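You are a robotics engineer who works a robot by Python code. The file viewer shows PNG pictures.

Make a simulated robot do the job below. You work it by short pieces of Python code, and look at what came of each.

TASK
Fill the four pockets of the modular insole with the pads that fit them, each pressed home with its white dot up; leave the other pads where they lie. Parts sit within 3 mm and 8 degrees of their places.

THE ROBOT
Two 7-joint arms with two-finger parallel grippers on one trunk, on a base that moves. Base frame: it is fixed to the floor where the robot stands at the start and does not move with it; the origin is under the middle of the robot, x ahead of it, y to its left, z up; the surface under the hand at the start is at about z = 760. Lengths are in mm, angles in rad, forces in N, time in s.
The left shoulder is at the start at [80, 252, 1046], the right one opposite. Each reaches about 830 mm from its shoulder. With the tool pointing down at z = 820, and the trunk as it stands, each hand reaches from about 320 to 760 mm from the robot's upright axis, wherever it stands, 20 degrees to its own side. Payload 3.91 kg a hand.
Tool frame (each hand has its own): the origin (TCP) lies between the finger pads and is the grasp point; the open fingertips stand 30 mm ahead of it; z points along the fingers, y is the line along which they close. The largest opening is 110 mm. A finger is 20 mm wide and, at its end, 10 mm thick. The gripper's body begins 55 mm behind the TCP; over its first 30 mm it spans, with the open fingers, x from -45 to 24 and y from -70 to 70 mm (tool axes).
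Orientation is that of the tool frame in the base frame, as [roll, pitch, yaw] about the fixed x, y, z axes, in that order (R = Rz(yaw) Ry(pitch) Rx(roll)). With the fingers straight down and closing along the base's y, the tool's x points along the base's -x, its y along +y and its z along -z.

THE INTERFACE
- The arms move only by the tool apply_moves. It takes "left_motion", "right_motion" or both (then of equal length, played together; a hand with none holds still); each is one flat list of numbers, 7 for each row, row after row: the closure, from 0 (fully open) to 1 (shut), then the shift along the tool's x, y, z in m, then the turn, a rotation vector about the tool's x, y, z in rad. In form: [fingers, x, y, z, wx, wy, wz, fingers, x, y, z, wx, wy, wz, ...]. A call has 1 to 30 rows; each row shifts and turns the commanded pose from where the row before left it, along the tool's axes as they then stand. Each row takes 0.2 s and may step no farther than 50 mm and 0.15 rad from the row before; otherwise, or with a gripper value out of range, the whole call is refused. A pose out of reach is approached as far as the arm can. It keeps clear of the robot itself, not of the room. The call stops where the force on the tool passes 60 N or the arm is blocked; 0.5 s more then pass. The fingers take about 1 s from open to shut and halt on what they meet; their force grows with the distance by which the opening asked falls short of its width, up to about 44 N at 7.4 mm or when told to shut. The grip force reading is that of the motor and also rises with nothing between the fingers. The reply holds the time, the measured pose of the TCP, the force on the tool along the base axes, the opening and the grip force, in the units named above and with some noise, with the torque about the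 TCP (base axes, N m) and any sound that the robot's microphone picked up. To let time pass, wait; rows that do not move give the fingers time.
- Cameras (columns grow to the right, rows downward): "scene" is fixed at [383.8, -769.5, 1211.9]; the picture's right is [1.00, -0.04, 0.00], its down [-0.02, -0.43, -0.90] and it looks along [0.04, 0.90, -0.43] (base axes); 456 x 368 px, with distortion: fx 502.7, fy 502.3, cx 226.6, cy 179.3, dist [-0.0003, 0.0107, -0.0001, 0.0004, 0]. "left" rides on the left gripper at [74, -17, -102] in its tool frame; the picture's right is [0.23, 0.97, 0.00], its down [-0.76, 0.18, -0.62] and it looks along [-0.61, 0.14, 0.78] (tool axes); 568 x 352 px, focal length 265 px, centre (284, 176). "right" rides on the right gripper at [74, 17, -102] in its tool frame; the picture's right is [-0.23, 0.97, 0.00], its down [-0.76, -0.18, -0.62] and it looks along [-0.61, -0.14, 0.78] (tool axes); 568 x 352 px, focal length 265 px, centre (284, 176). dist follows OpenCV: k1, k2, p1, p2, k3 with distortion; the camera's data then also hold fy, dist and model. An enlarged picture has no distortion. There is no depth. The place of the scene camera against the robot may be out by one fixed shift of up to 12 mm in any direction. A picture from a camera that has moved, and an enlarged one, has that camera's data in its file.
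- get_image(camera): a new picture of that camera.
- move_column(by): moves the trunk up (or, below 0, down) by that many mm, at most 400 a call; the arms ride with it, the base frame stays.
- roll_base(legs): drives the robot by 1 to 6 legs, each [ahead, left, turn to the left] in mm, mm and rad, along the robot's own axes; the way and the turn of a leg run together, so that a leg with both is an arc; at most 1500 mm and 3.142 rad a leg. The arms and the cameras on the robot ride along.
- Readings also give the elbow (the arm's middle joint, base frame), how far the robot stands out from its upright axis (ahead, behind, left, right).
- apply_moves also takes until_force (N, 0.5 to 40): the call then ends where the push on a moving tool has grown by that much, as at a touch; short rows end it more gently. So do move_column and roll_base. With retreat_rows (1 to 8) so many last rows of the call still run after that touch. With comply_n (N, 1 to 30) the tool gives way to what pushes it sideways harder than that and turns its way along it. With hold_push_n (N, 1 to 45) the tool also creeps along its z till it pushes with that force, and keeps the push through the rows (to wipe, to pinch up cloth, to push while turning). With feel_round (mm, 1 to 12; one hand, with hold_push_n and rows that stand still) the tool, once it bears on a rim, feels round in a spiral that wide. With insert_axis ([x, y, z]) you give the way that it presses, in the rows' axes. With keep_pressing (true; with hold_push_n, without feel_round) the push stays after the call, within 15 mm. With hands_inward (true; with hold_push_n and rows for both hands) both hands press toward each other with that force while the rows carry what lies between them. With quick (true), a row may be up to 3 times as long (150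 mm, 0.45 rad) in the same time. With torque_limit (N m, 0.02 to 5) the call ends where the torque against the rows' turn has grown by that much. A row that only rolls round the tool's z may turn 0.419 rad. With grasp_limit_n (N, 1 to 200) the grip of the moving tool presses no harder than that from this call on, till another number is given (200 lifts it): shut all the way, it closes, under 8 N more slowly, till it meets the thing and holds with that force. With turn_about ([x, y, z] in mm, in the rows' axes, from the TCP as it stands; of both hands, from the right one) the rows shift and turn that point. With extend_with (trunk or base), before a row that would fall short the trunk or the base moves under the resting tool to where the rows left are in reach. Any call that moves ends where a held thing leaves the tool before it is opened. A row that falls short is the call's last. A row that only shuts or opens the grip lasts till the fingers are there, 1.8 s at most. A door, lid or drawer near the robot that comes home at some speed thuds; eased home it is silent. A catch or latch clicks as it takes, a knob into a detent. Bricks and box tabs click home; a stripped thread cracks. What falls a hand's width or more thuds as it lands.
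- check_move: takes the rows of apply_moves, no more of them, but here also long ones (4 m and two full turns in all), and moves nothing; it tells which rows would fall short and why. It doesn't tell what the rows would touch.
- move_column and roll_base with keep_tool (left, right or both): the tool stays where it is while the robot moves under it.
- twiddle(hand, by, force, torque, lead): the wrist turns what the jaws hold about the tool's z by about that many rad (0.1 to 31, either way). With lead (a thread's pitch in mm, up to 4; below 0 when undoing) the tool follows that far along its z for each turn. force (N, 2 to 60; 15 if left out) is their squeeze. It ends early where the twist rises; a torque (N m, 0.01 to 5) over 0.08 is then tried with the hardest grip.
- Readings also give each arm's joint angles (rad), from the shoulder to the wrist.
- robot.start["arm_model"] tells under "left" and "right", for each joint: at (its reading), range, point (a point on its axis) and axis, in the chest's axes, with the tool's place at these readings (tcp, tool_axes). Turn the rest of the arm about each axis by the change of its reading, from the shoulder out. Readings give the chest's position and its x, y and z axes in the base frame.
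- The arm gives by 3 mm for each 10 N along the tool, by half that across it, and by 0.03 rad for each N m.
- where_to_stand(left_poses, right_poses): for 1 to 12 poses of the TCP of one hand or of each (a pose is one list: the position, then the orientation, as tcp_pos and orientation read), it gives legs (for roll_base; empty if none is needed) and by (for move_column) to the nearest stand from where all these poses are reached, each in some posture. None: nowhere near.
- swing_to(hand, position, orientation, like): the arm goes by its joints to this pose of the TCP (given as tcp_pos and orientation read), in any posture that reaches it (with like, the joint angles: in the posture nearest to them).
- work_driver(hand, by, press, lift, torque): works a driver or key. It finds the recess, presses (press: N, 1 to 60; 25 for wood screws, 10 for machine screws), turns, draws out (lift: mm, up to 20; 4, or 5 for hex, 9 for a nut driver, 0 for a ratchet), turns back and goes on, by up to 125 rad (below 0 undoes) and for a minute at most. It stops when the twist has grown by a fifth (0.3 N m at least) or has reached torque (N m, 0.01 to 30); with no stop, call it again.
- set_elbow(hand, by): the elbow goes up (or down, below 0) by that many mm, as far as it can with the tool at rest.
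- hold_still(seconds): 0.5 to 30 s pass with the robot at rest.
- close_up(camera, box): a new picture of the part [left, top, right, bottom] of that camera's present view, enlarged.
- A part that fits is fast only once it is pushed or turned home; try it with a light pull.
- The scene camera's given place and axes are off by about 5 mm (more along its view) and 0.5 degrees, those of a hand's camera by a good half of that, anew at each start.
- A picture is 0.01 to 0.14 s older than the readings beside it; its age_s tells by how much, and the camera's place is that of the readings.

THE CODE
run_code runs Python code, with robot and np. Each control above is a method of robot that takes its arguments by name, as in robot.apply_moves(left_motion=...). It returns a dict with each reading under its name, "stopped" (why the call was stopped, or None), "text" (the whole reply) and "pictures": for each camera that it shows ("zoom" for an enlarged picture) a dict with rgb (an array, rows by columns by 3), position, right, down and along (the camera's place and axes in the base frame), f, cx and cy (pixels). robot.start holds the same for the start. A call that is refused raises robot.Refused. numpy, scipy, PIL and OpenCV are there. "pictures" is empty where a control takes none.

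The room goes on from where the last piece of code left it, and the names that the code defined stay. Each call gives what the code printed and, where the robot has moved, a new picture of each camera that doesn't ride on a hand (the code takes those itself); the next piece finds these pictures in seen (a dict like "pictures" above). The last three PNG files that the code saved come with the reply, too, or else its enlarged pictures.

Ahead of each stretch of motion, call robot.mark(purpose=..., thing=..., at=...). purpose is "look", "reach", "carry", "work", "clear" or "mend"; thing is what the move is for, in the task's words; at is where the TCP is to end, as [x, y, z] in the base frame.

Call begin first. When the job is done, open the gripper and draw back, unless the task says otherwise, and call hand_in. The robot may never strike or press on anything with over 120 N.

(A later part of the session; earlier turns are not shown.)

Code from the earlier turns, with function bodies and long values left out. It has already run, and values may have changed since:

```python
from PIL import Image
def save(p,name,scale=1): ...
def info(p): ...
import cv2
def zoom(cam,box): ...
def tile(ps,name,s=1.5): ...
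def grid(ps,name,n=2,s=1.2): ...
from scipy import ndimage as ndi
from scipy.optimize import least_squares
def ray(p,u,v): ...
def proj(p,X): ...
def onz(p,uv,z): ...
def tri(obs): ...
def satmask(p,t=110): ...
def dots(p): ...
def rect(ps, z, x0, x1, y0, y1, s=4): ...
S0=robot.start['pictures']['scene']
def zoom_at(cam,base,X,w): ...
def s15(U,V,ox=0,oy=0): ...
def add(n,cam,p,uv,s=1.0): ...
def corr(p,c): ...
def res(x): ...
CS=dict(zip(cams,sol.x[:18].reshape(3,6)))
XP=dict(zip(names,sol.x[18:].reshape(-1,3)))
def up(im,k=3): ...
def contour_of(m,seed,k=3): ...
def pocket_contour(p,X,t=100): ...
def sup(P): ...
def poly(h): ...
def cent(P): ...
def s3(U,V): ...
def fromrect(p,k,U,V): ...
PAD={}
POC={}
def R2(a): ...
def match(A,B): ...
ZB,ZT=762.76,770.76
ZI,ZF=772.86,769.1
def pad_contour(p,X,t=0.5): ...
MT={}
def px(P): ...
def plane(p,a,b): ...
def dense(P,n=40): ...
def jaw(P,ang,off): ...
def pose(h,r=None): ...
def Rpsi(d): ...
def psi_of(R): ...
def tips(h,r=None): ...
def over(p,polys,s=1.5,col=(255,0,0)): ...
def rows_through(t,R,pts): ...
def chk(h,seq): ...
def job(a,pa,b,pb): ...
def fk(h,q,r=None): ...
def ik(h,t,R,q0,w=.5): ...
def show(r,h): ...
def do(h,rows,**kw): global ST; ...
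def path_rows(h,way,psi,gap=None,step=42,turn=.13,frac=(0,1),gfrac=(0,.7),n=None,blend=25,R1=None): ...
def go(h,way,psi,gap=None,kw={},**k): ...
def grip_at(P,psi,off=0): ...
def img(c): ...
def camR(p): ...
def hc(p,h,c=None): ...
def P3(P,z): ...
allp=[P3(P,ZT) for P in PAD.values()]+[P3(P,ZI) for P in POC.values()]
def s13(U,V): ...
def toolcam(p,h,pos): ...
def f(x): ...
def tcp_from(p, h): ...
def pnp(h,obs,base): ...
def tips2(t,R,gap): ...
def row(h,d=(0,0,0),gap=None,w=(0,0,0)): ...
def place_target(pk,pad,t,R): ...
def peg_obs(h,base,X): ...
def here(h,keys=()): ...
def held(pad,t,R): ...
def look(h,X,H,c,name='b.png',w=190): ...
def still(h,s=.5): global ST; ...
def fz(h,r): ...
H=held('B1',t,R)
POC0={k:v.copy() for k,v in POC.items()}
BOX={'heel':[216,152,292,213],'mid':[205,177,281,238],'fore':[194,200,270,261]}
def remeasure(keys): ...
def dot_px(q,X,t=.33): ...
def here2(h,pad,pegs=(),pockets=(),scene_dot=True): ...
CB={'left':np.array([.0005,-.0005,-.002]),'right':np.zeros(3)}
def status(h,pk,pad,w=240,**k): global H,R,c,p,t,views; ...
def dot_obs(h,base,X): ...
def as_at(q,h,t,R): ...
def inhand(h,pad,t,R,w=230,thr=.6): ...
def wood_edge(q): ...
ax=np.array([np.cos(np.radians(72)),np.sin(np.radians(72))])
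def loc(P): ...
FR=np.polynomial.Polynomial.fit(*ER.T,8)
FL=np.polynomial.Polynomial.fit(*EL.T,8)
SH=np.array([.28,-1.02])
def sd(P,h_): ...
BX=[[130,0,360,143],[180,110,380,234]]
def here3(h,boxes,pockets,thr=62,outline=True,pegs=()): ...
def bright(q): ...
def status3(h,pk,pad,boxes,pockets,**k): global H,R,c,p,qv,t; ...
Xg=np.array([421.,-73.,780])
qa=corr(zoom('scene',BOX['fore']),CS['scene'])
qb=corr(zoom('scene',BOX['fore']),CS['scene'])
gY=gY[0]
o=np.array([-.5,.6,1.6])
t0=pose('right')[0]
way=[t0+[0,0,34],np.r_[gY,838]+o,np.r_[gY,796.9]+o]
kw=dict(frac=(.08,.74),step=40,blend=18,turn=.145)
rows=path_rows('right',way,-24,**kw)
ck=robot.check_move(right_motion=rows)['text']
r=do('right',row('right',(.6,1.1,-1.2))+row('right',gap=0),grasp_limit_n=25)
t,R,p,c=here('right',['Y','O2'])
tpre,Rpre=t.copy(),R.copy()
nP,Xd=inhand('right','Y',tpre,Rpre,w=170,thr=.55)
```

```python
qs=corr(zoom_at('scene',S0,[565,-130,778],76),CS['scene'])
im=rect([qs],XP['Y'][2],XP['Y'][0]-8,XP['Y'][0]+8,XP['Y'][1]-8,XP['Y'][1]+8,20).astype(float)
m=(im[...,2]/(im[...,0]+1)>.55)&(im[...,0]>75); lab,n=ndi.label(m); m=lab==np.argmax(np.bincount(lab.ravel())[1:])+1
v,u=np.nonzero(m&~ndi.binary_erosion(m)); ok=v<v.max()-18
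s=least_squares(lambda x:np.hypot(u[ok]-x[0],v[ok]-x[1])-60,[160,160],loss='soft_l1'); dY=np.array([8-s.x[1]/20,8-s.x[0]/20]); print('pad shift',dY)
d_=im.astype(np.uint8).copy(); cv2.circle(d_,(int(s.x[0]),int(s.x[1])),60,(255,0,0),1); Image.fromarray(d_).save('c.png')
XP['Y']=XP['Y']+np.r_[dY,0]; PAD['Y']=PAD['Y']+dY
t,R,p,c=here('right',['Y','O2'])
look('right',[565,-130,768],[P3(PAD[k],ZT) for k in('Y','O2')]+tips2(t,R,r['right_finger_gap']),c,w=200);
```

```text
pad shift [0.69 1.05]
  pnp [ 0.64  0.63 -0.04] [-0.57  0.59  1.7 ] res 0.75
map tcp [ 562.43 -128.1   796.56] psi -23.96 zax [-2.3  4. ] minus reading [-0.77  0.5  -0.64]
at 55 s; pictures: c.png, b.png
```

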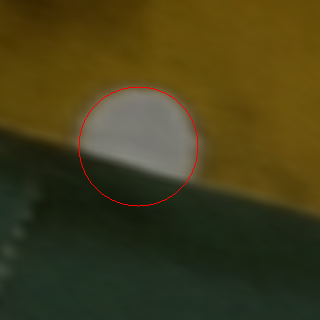

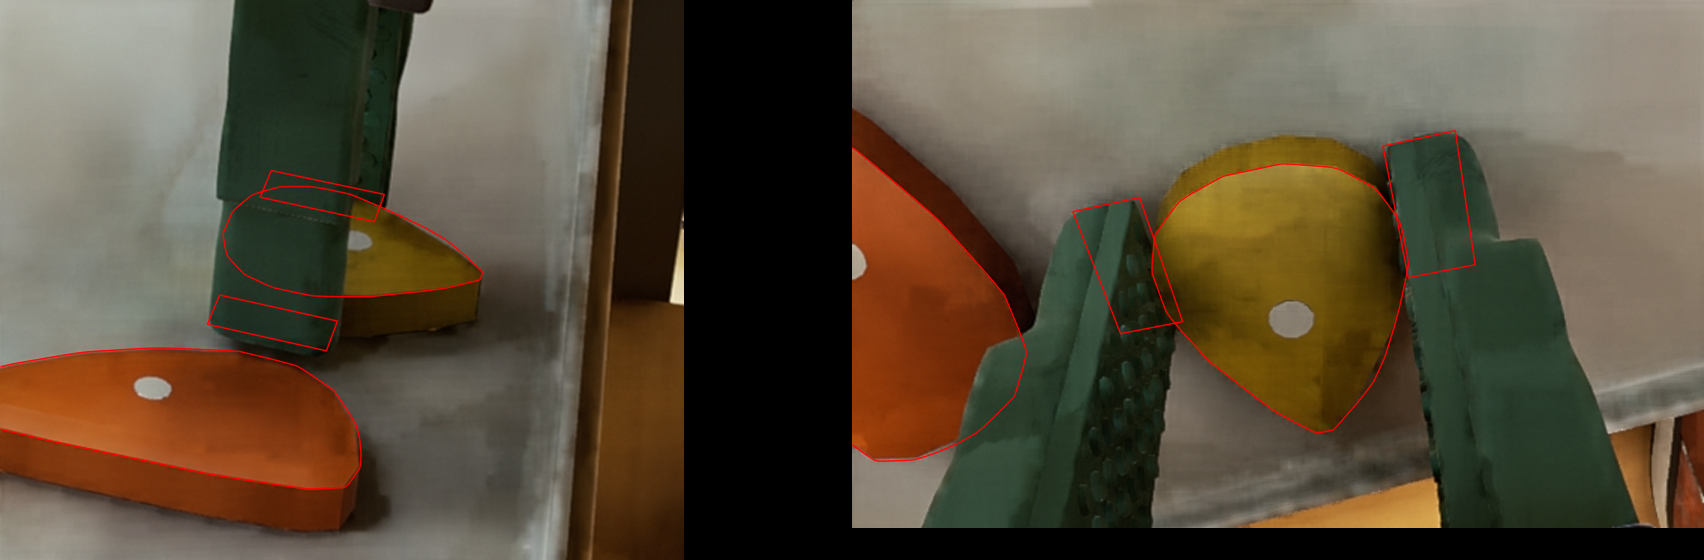

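```python
th=np.r_[XP['Y'][:2]+[-8.07,3.55],796.2]; HOLD=dict(dz=th[2]-ZB,t=th,R=R.copy()); MT['met','Y']=match(PAD['Y'],POC['met'])
xy,ps_=place_target('met','Y',th,R); print(xy,ps_)
o=np.array([.8,.4,1.5]); t0=pose('right')[0]
way=[t0+[-5,1.5,36],np.r_[xy,836]+o,np.r_[xy,ZI+4.5+HOLD['dz']]+o]; kw=dict(frac=(.2,.9),step=42,blend=18,turn=.148)
rows=path_rows('right',way,ps_,**kw); ck=robot.check_move(right_motion=rows)['text']; print(len(rows)//7,ck); assert ck.startswith('every')
robot.mark(purpose='carry',thing='yellow pad',at=[float(xy[0]),float(xy[1]),float(770+HOLD['dz'])])
r=go('right',way,ps_,**kw)
Image.fromarray(over(hc(img('right'),'right'),[P3(P,ZI) for P in POC.values()],2)).save('a.png')
qa=corr(zoom('scene',BOX['fore']),CS['scene']); save(qa,'b.png',2)
```

```text
[435.2  -28.92] 71.53733829373272
25 every row is in reach
right stopped: None | t 59.9 pos [435.2 -27.7 812.4] psi 71.37 zax [-0.4 -6.2] F [-0.6, 0.8, 0.9] T [0.02, 0.0, 0.02] gap 32.2 gf 25.1
    {"right joints allow a turn about the tool's z of": [2.793, -3.316]}
at 60 s; pictures: scene, a.png, b.png
```

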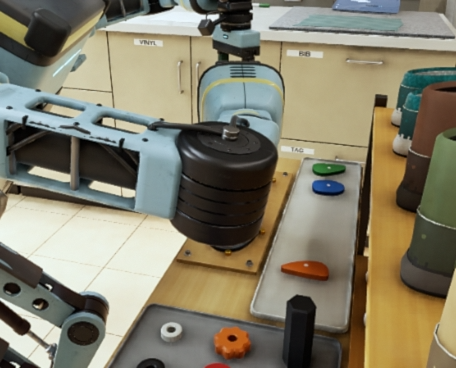

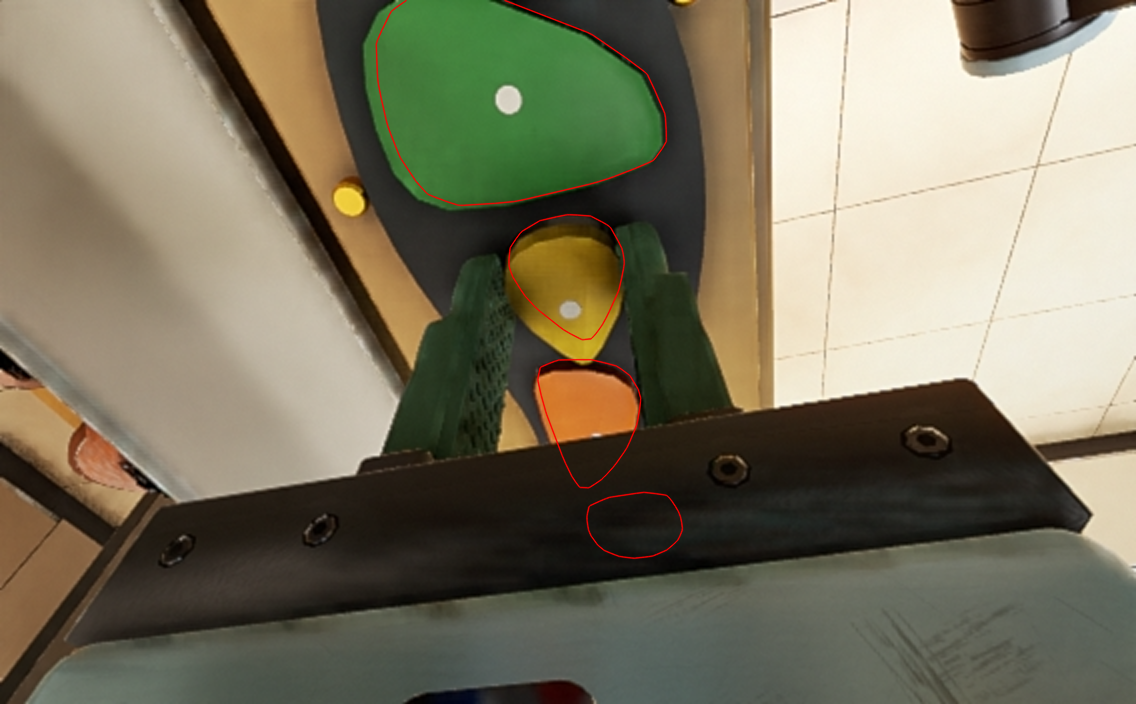

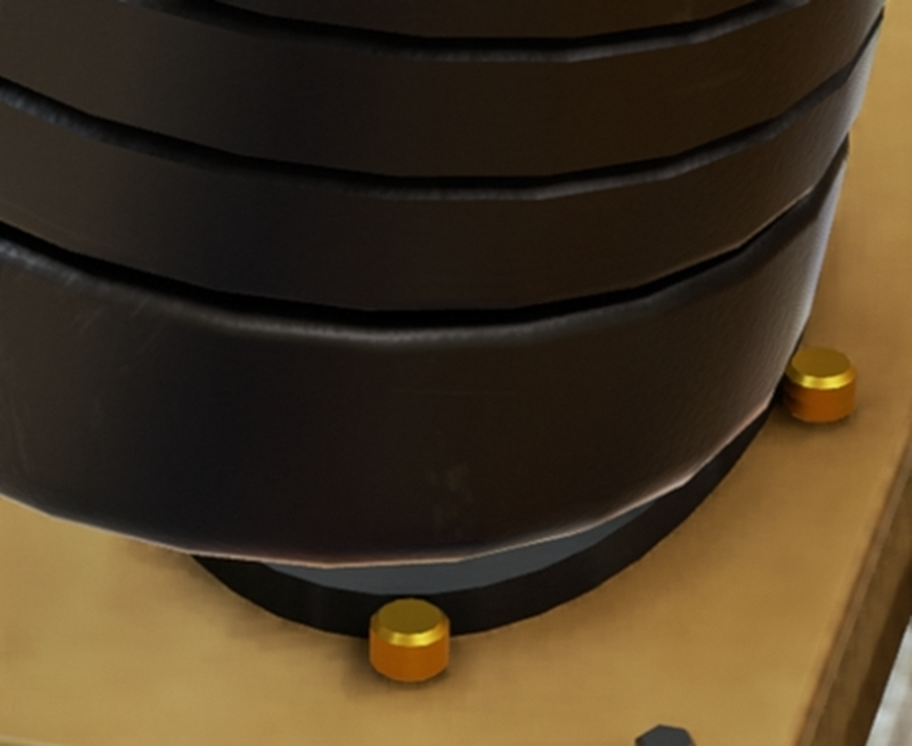

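```python
e_,a_,s_=match(PAD['G1'],POC0['fore']); cg=cent(PAD['G1'])[0]; cG=s_[:2]+[.05,-.95]
GP=(PAD['G1']-cg)@R2(np.radians(59.6)).T+cG; gd=(XP['G1'][:2]-cg)@R2(np.radians(59.6)).T+cG
for z in(779.6,780,780.4): print(z,onz(qa,(210.94,160.27),z)[0],gd)
ZG=778.3
def here3(h,boxes,pockets,**k):
    p=img(h); q=hc(zoom(h,[150,0,370,136]),h); q2=hc(zoom(h,[180,110,380,234]),h); E=[]
    for qq in(q,q2):
        e=wood_edge(qq)[::6]; l=loc(onz(qq,e,ZI)[:,:2]-SH); dd=np.where(l[:,1]>0,l[:,1]-FR(l[:,0]),l[:,1]-FL(l[:,0])); E.append((qq,e[(abs(dd)<3)&(l[:,0]>-62)&(l[:,0]<58)]))
    im=up(q['rgb']); g=ndi.binary_fill_holes(ndi.binary_opening((im[...,1]-im[...,0])>32,iterations=2)); cc=contour_of(g,proj(q,np.r_[cG,ZG]))[::6]; cc=cc[cc[:,1]>4]
    P=onz(q,cc,ZG)[:,:2]; cc=cc[(P-cG)@ax>-8]; hG=sup(GP)
    def f(c,k=.5):
        r=[sd(onz(corr(q,c[:6]),cc,ZG),hG)-c[6]]
        for qq,e in E:
            if len(e): l=loc(onz(corr(qq,c[:6]),e,ZI)[:,:2]-SH); r.append(np.where(l[:,1]>0,l[:,1]-FR(l[:,0])-c[7],l[:,1]-FL(l[:,0])-c[8]))
        r=np.concatenate(r); f.r=r
        return np.r_[np.tanh(r/k)*k/.15*np.sqrt(20/len(r)),(onz(corr(q,c[:6]),uvd,ZG+1.8)[0,:2]-gd)/.15,c[:3]/1.5,(c[3:6]-CB[h])/.0015,c[6:]/.15]
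    uvd=dot_px(q,np.r_[gd,780]); xs=[1,1,1,.001,.001,.001,1,1,1]
    s=least_squares(f,np.zeros(9),x_scale=xs,args=(5,)); s=least_squares(f,s.x,x_scale=xs); c=s.x[:6]; f(s.x); print('  pnp',c[:3],c[3:]*1000,s.x[6:],'n',len(f.r),'res',np.percentile(abs(f.r),[50,90]))
    t,R=tcp_from(corr(hc(p,h),c),h)
    print('map tcp',t,'psi %.2f'%psi_of(R),'zax',np.round(R[:2,2]*1000,1),'minus reading',t-pose(h)[0]); return t,R,corr(hc(p,h),c),c
d,da,zb=status3('right','met','Y',None,None)
qv=corr(hc(zoom('right',[205,90,365,189]),'right'),c); Image.fromarray(over(bright(qv),H[1:]+[P3(POC['met'],ZI),P3(GP,ZG),P3(POC['arch'],ZI)],2.4)).save('a.png'); Image.fromarray(over(bright(qv),[],2.4)).save('b.png')
```

```text
779.6 [421.57 -73.14 779.6 ] [421.51 -73.9 ]
780 [421.53 -73.8  780.  ] [421.51 -73.9 ]
780.4 [421.49 -74.46 780.4 ] [421.51 -73.9 ]
  pnp [-0.7   0.25 -0.73] [ 0.95 -1.07  0.24] [ 0.05 -0.05 -0.08] n 549 res [0.08 0.2 ]
map tcp [434.76 -28.39 811.02] psi 71.30 zax [-1.  -8.5] minus reading [-0.44 -0.69 -1.38]
pad centre [436.75 -22.72] z 777.56 need [ 0.33 -0.32] turn 0.24
at 60 s; pictures: a.png, b.png
```

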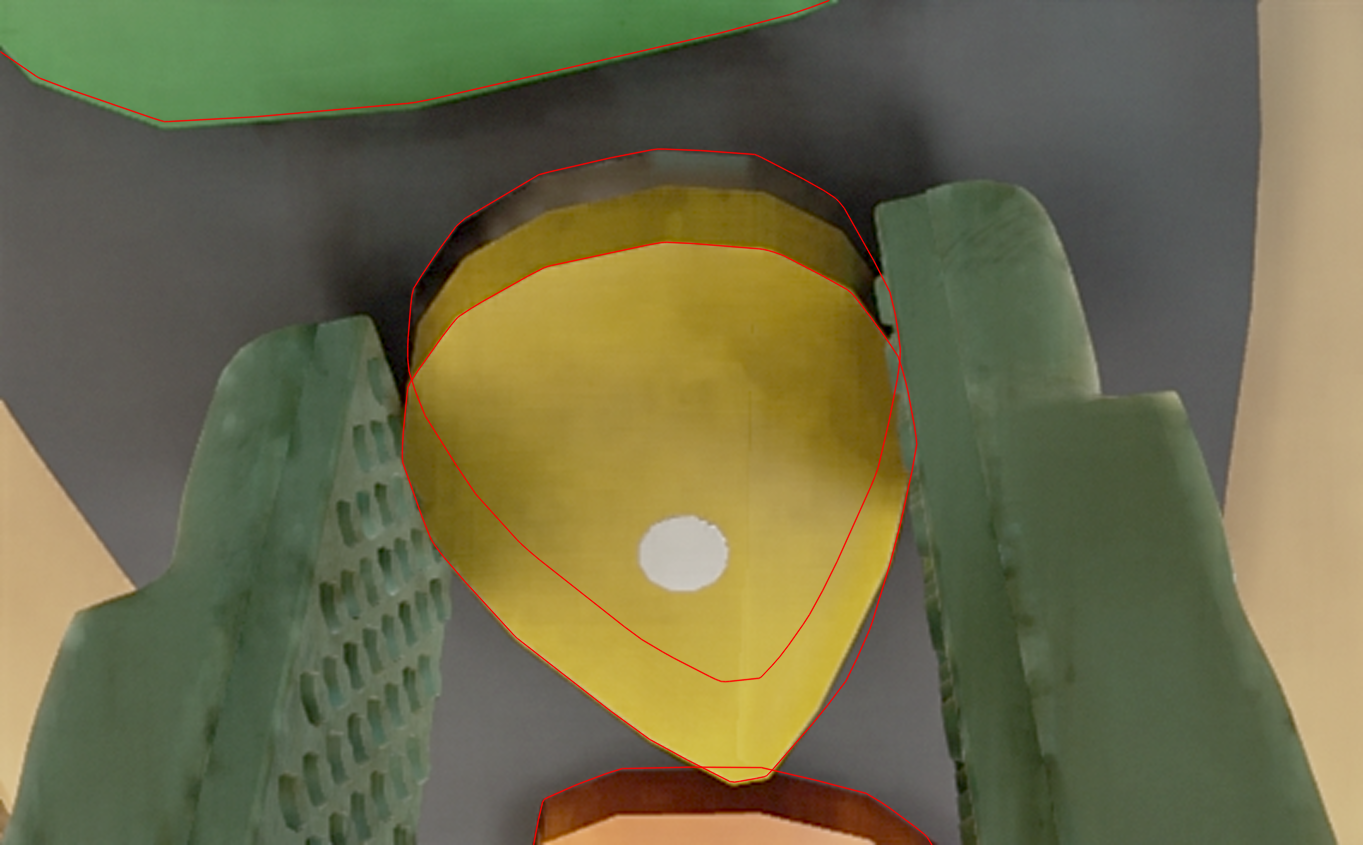

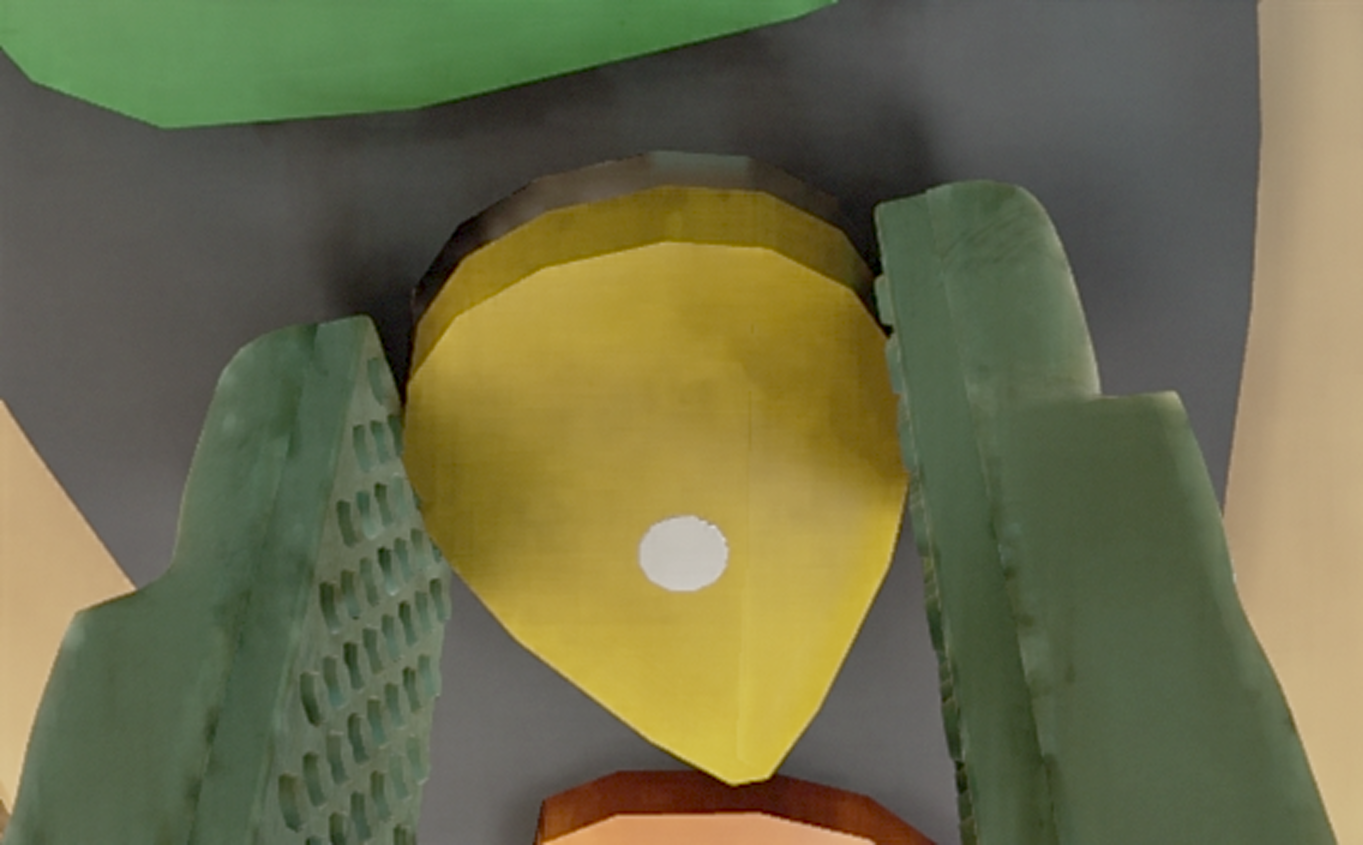

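```python
robot.mark(purpose='work',thing='yellow pad',at=[float(xy[0]),float(xy[1]),float(770+HOLD['dz'])])
r=do('right',row('right',(.4,-.35,-1.2),w=(.004,0,np.radians(.3)))+row('right',(0,0,-1.5))*13,until_force=16)
d,da,zb=status3('right','met','Y',None,None)
qa=corr(zoom('scene',BOX['fore']),CS['scene']); ha=zoom('right',[140,45,420,219])
```

```text
right stopped: stopped in row 12 (right hand): the force on the tool changed by as much as was asked; the commanded pose now lies on the row's line, as far along as the tool got | t 62.8 pos [435.  -27.6 804.6] psi 71.94 zax [ 2.2 -1.8] F [0.7, -0.2, 1.2] T [-0.02, 0.01, -0.01] gap 32.2 gf 25.8
    {"right joints allow a turn about the tool's z of": [2.793, -3.316], 'heard': 'snap', 'stopped in row 12 (right hand)': "the force on the tool changed by as much as was asked; the commanded pose now lies on the row's line, as far along as the tool got"}
  pnp [-1.41 -1.4  -0.82] [ 0.52 -0.55  1.52] [0.02 0.08 0.02] n 552 res [0.1  0.22]
map tcp [435.69 -28.47 803.71] psi 71.76 zax [ 1.4 -2.3] minus reading [ 0.69 -0.87 -0.89]
pad centre [437.71 -22.57] z 770.27 need [-0.64 -0.47] turn -0.22
at 63 s; pictures: scene, a.png
```

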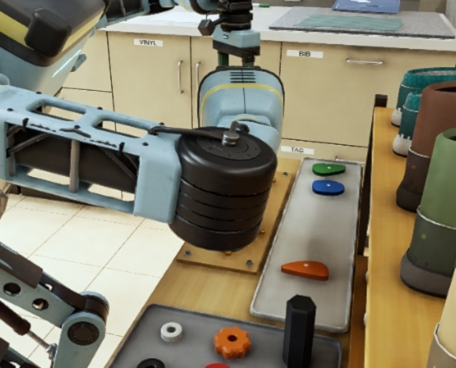

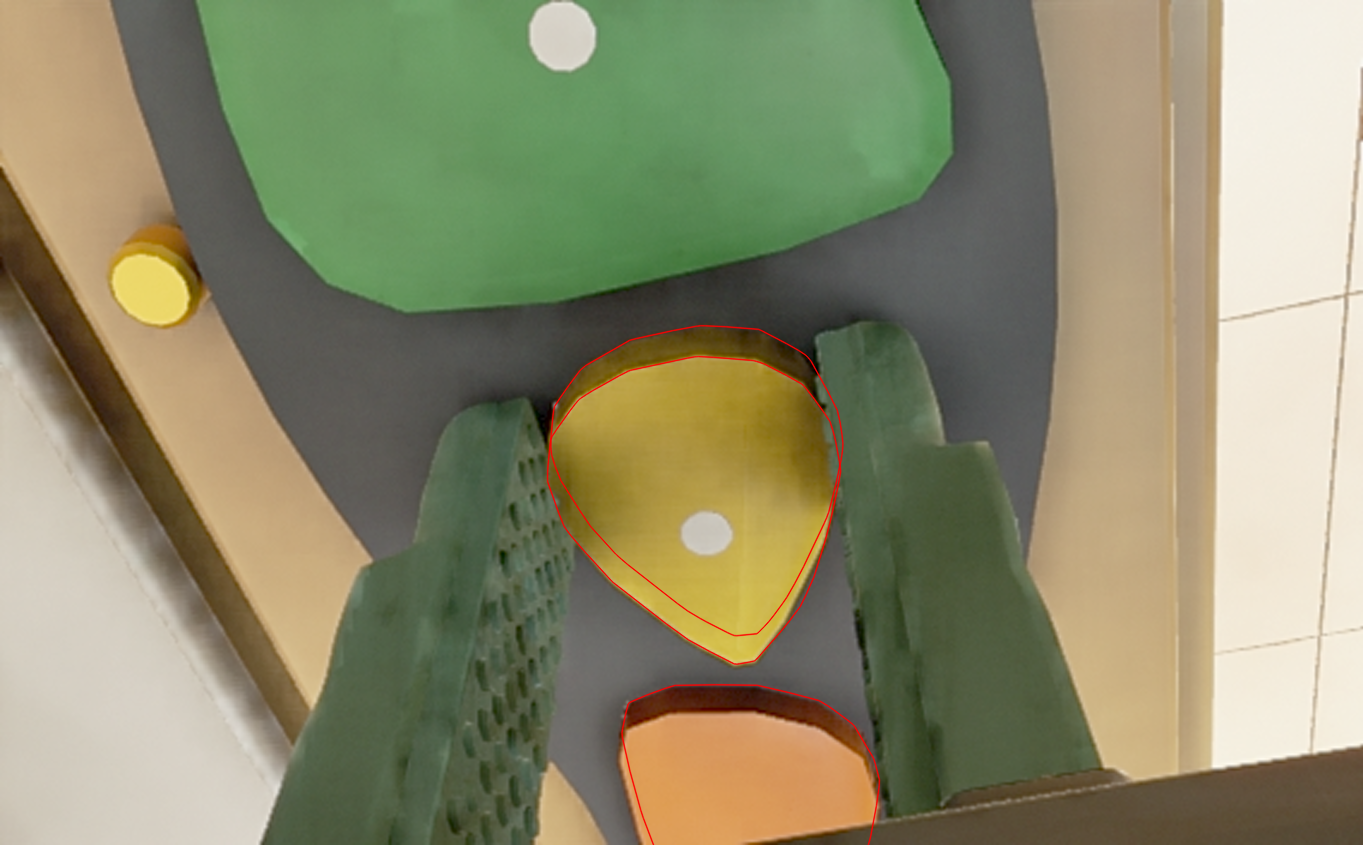

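```python
r=do('right',row('right',(0,0,1.0))*2)
d,da,zb=status3('right','met','Y',None,None)
qb=corr(zoom('scene',BOX['fore']),CS['scene']); hb=zoom('right',[140,45,420,219])
grid([ha,hb,np.clip(abs(ha['rgb'].astype(float)-hb['rgb'])*4,0,255),np.clip(abs(qa['rgb'].astype(float)-qb['rgb'])*4,0,255)],'a.png',s=1.2)
```

```text
right stopped: None | t 63.4 pos [433.9 -26.4 806.9] psi 71.94 zax [ 2.2 -1.8] F [0.3, -0.3, -1.0] T [0.0, -0.01, 0.0] gap 32.2 gf 26.3
    {"right joints allow a turn about the tool's z of": [2.793, -3.316], 'heard': 'pop'}
  pnp [-1.92  0.08  0.01] [ 0.85 -0.84  0.25] [ 0.06 -0.05 -0.05] n 525 res [0.08 0.19]
map tcp [434.83 -28.65 805.56] psi 71.65 zax [ 0.8 -3.1] minus reading [ 0.93 -2.25 -1.34]
pad centre [436.84 -22.79] z 772.12 need [ 0.23 -0.25] turn -0.12
at 63 s; pictures: scene, a.png
```

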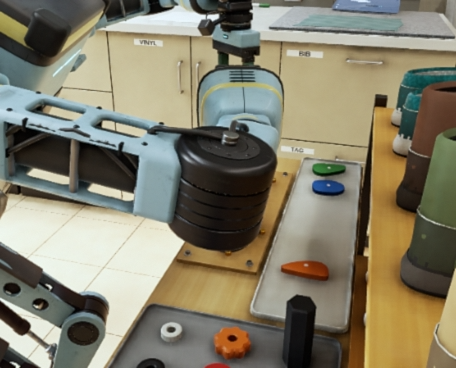

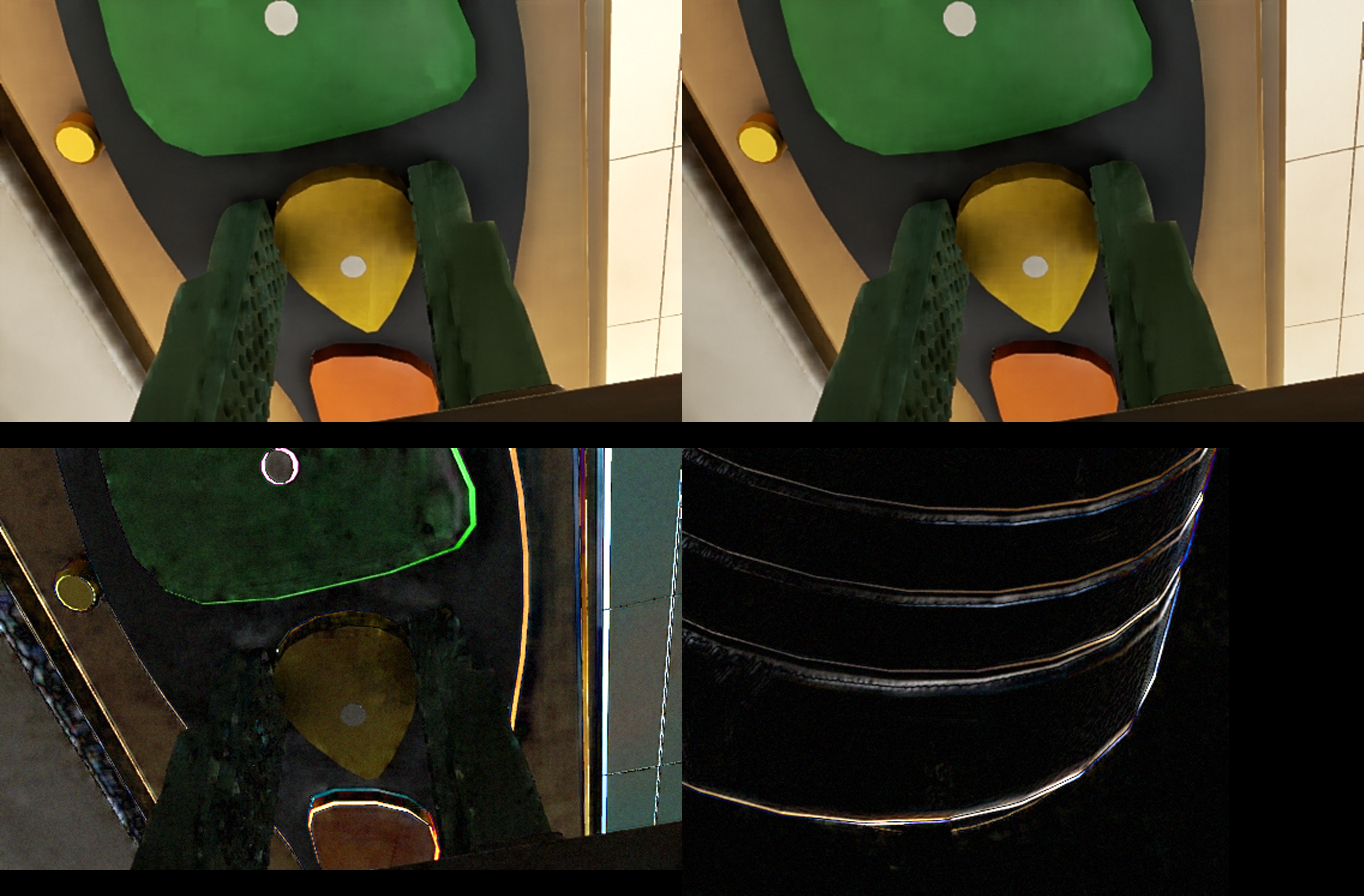

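```python
robot.mark(purpose='work',thing='yellow pad',at=[float(xy[0]),float(xy[1]),813.])
r=do('right',row('right',(0,0,3.5))*2)
d,da,zb=status3('right','met','Y',None,None)
qv=corr(hc(zoom('right',[205,90,365,189]),'right'),c); Image.fromarray(over(bright(qv),H[1:]+[P3(POC['met'],ZI),P3(GP,ZG),P3(POC['arch'],ZI)],2.4)).save('a.png')
```

```text
right stopped: None | t 64.2 pos [435.1 -28.1 814. ] psi 71.94 zax [ 1.8 -2.7] F [-0.1, -0.5, -0.2] T [0.02, -0.02, 0.0] gap 32.2 gf 26.0
    {"right joints allow a turn about the tool's z of": [2.793, -3.316]}
  pnp [-0.16  0.53  0.13] [ 0.97 -1.2   0.23] [ 0.07 -0.07 -0.07] n 544 res [0.08 0.19]
map tcp [435.56 -28.84 812.53] psi 71.73 zax [-0.6 -3.1] minus reading [ 0.46 -0.74 -1.47]
pad centre [437.52 -22.97] z 779.09 need [-0.44 -0.07] turn -0.20
at 64 s; pictures: scene, a.png
```

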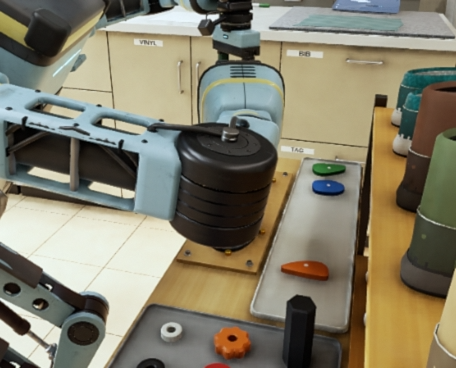

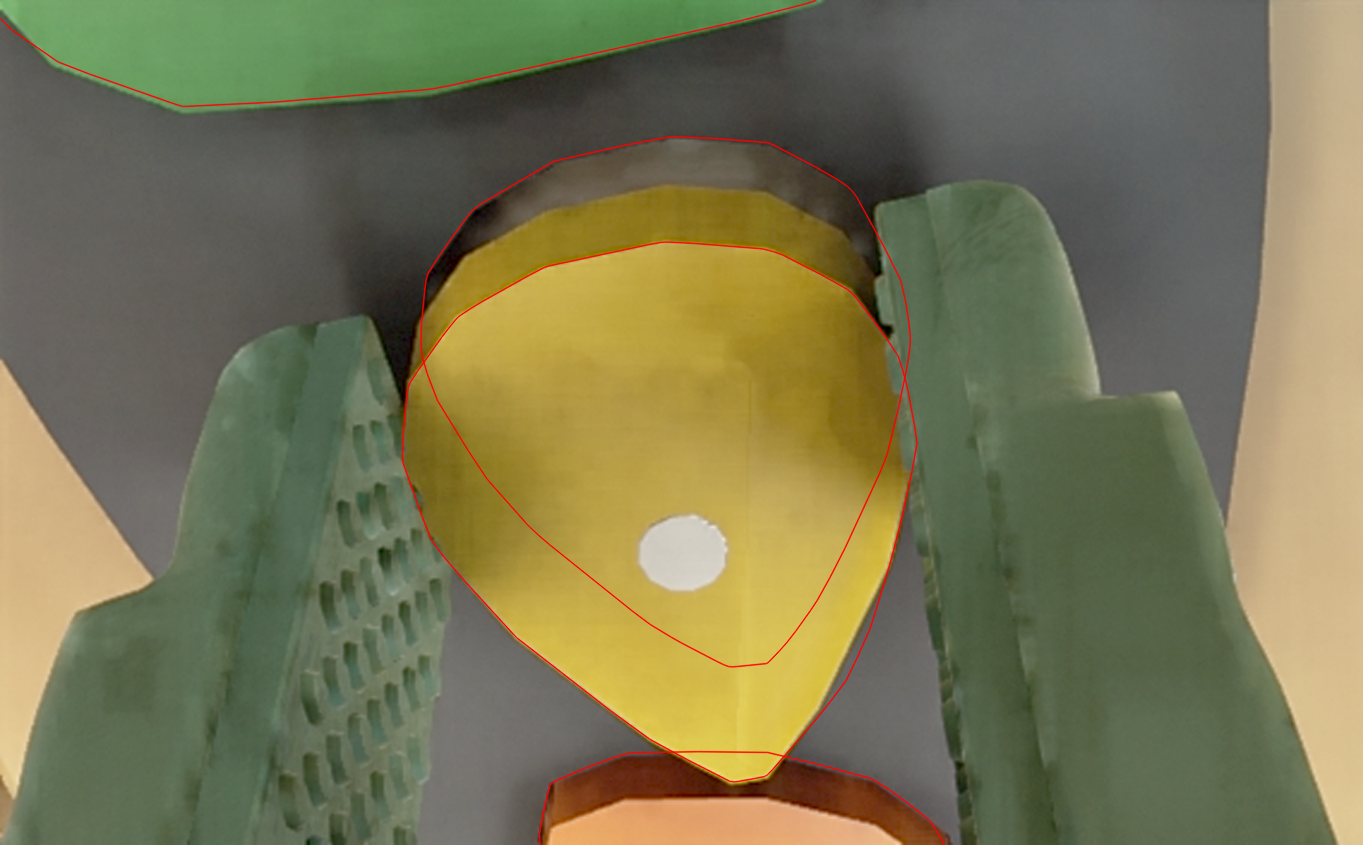

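```python
r=do('right',row('right',(-.65,-.15,-2.0),w=(0,0,np.radians(-.2)))+row('right',(0,0,-2))+row('right',(0,0,-1.5))*14,until_force=20)
d,da,zb=status3('right','met','Y',None,None)
qa=corr(zoom('scene',BOX['fore']),CS['scene']); ha=zoom('right',[140,45,420,219])
```

```text
right stopped: stopped in row 13 (right hand): the force on the tool changed by as much as was asked; the commanded pose now lies on the row's line, as far along as the tool got | t 67.3 pos [433.5 -27.8 805.2] psi 71.88 zax [2.1 4.6] F [0.3, 0.8, 0.7] T [-0.01, 0.03, 0.0] gap 32.2 gf 25.8
    {"right joints allow a turn about the tool's z of": [2.793, -3.316], 'stopped in row 13 (right hand)': "the force on the tool changed by as much as was asked; the commanded pose now lies on the row's line, as far along as the tool got"}
  pnp [-1.42 -0.79 -0.27] [ 1.23 -1.   -0.25] [ 0.06 -0.07 -0.08] n 546 res [0.08 0.21]
map tcp [435.03 -28.68 804.08] psi 71.70 zax [0.4 1.7] minus reading [ 1.53 -0.88 -1.12]
pad centre [437.03 -22.65] z 770.65 need [ 0.05 -0.39] turn -0.16
at 67 s; pictures: scene, a.png
```

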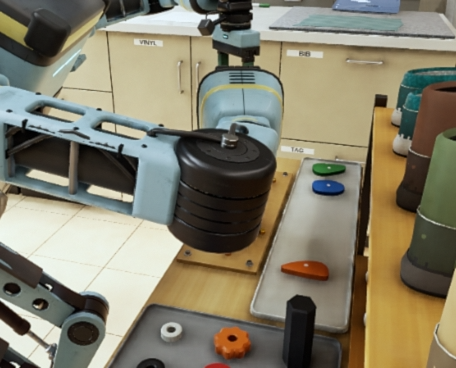

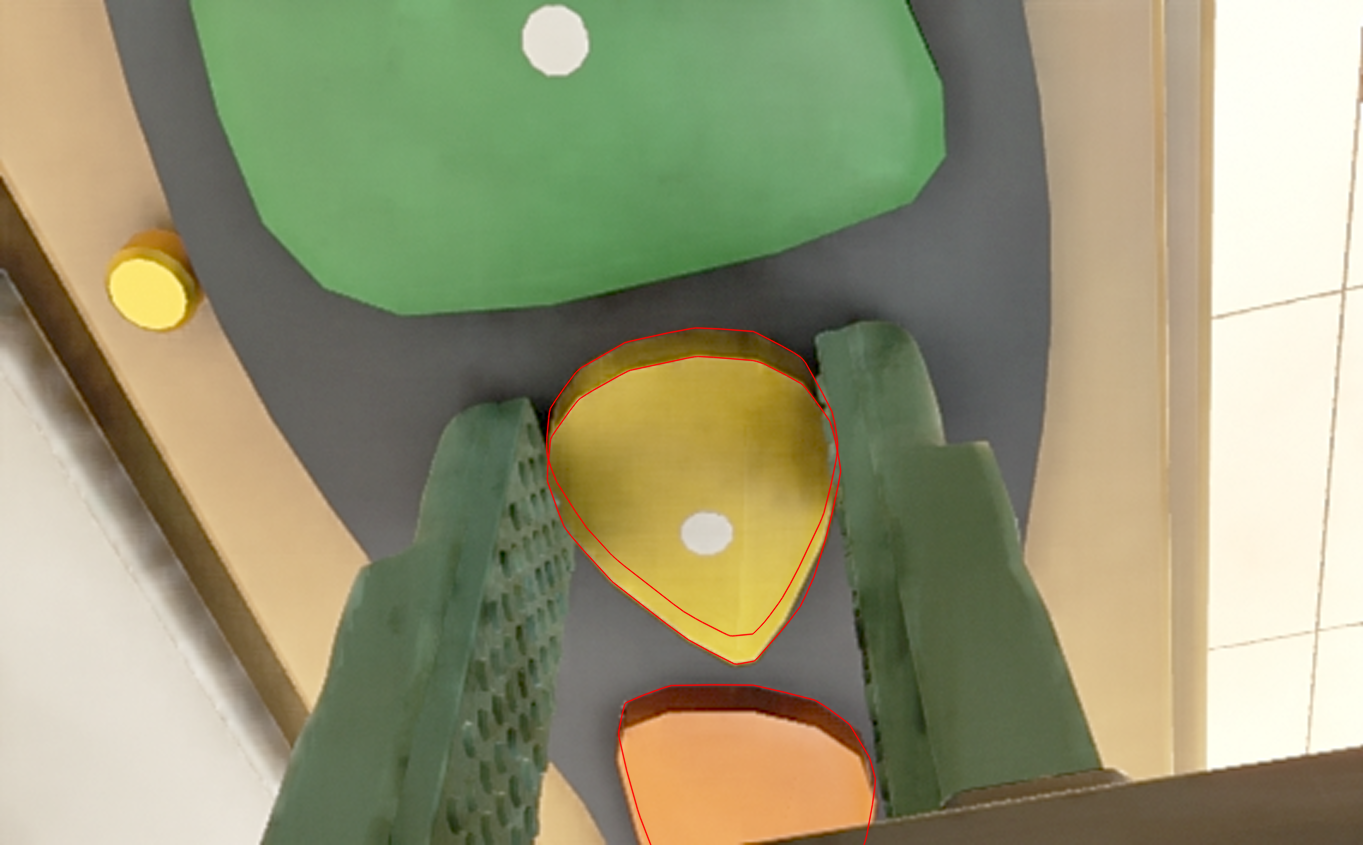

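```python
r=do('right',row('right',(0,0,.4))*3+row('right')*3)
d,da,zb=status3('right','met','Y',None,None)
qb=corr(zoom('scene',BOX['fore']),CS['scene']); hb=zoom('right',[140,45,420,219])
grid([ha,hb,np.clip(abs(ha['rgb'].astype(float)-hb['rgb'])*4,0,255),np.clip(abs(qa['rgb'].astype(float)-qb['rgb'])*4,0,255)],'a.png',s=1.2)
```

```text
right stopped: None | t 68.5 pos [435.4 -27.8 805.9] psi 71.88 zax [2.1 4.6] F [0.3, -0.7, 0.5] T [0.02, 0.01, -0.01] gap 32.2 gf 25.9
    {'left_mean force': [-0.16, 0.21, -0.04], 'right_mean force': [0.01, -0.26, -0.47], "right joints allow a turn about the tool's z of": [2.793, -3.316]}
  pnp [-0.07  0.41 -1.09] [ 1.25 -1.06 -0.5 ] [ 0.07 -0.06 -0.08] n 576 res [0.08 0.19]
map tcp [435.02 -28.75 805.28] psi 71.71 zax [-0.3  1. ] minus reading [-0.38 -0.95 -0.62]
pad centre [436.99 -22.74] z 771.86 need [ 0.09 -0.3 ] turn -0.17
at 69 s; pictures: scene, a.png
```

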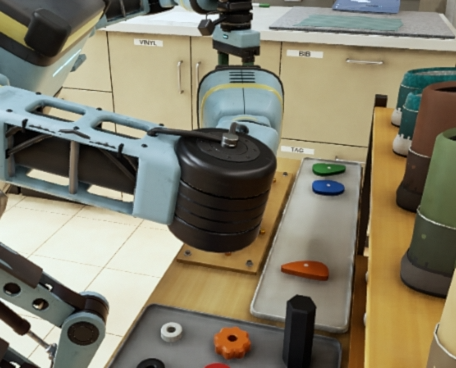

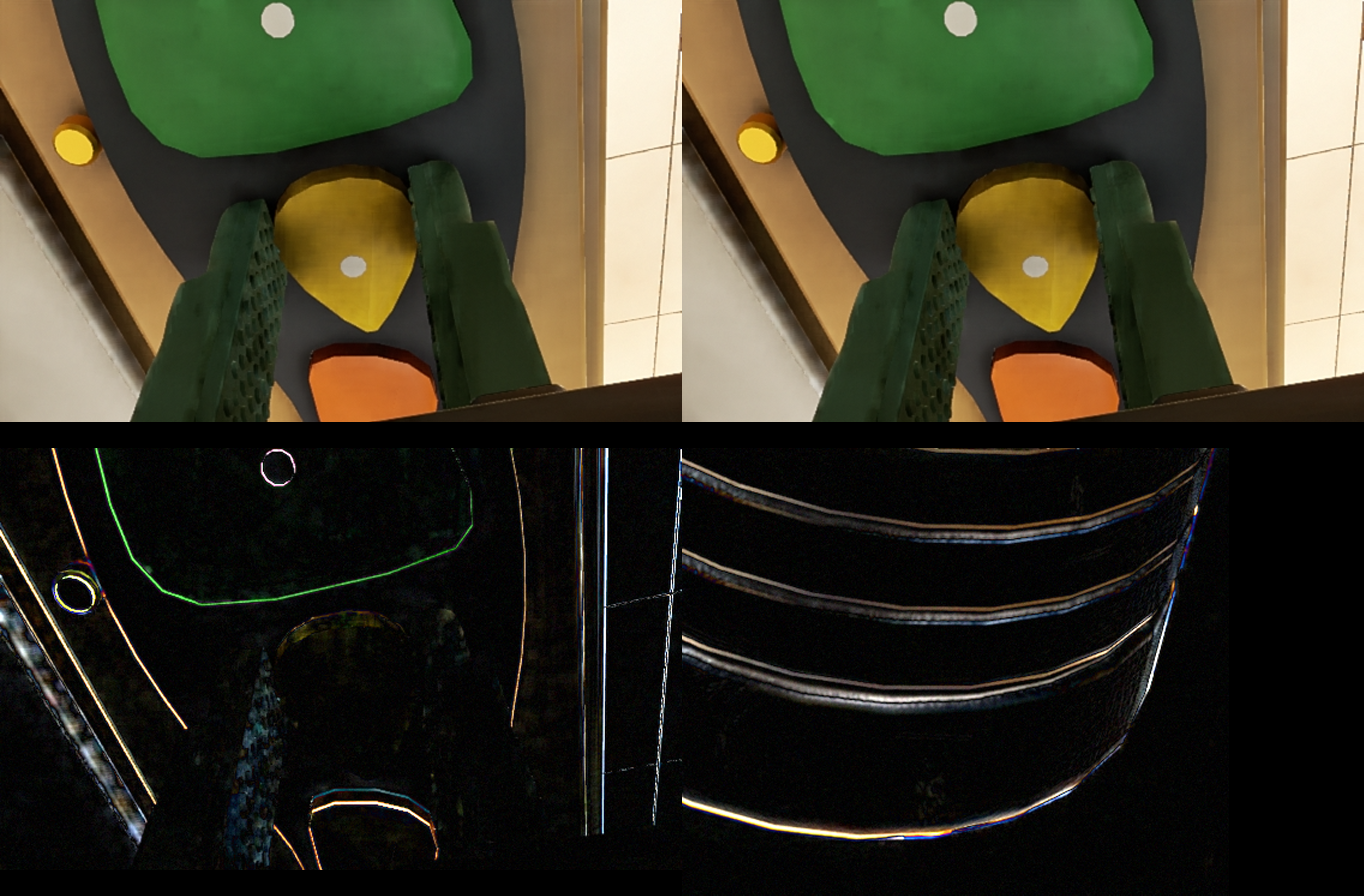

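```python
robot.mark(purpose='mend',thing='yellow pad',at=[float(xy[0]),float(xy[1]),803.5])
r=do('right',sum([row('right',(0,0,z)) for z in(6,12,12,4,0,-4,-11,-10,-5)],[]))
d,da,zb=status3('right','met','Y',None,None)
```

```text
right stopped: None | t 70.6 pos [434.5 -27.4 810.1] psi 71.77 zax [2.1 1.4] F [-0.5, -0.1, -0.4] T [-0.03, 0.0, 0.02] gap 32.2 gf 25.6
    {"right joints allow a turn about the tool's z of": [2.793, -3.316]}
  pnp [-1.55 -1.31  0.4 ] [ 0.8  -1.08  0.32] [-0.01 -0.05 -0.08] n 576 res [0.09 0.21]
map tcp [435.49 -28.64 809.03] psi 71.65 zax [-2.2  1.7] minus reading [ 0.99 -1.24 -1.07]
pad centre [437.41 -22.61] z 775.60 need [-0.33 -0.42] turn -0.11
at 71 s; pictures: scene, a.png
```

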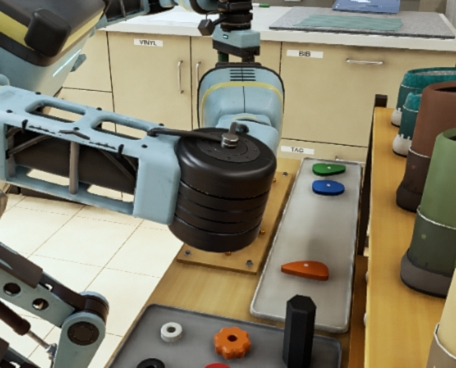

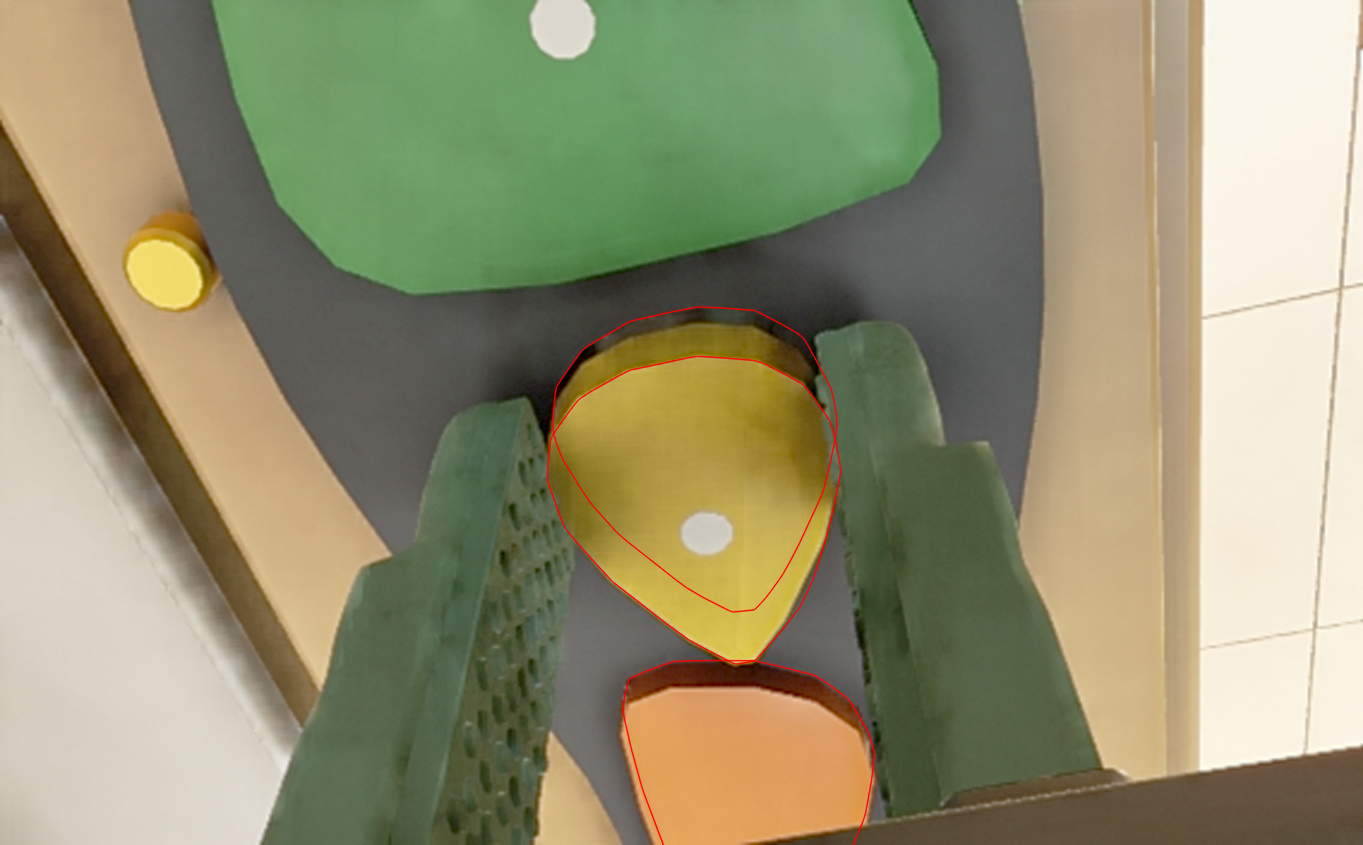

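```python
robot.mark(purpose='work',thing='yellow pad',at=[float(xy[0]),float(xy[1]),803.5])
r=do('right',row('right',(-.4,-.4,-1.0))+row('right',(0,0,-1.5))*13,until_force=18)
d,da,zb=status3('right','met','Y',None,None)
qa=corr(zoom('scene',BOX['fore']),CS['scene']); ha=zoom('right',[140,45,420,219])
```

```text
right stopped: stopped in row 11 (right hand): the force on the tool changed by as much as was asked; the commanded pose now lies on the row's line, as far along as the tool got | t 73.3 pos [435.5 -29.1 804.7] psi 71.88 zax [2.7 6.5] F [1.5, 0.0, 2.5] T [0.01, 0.0, 0.04] gap 32.2 gf 25.2
    {"right joints allow a turn about the tool's z of": [2.793, -3.316], 'stopped in row 11 (right hand)': "the force on the tool changed by as much as was asked; the commanded pose now lies on the row's line, as far along as the tool got"}
  pnp [-0.35  0.04 -0.85] [ 1.42 -1.14 -1.32] [ 0.04 -0.09 -0.1 ] n 533 res [0.09 0.2 ]
map tcp [435.02 -28.98 803.73] psi 71.65 zax [0.9 1.8] minus reading [-0.48  0.12 -0.97]
pad centre [437.04 -22.95] z 770.31 need [ 0.03 -0.09] turn -0.11
at 73 s; pictures: scene, a.png
```

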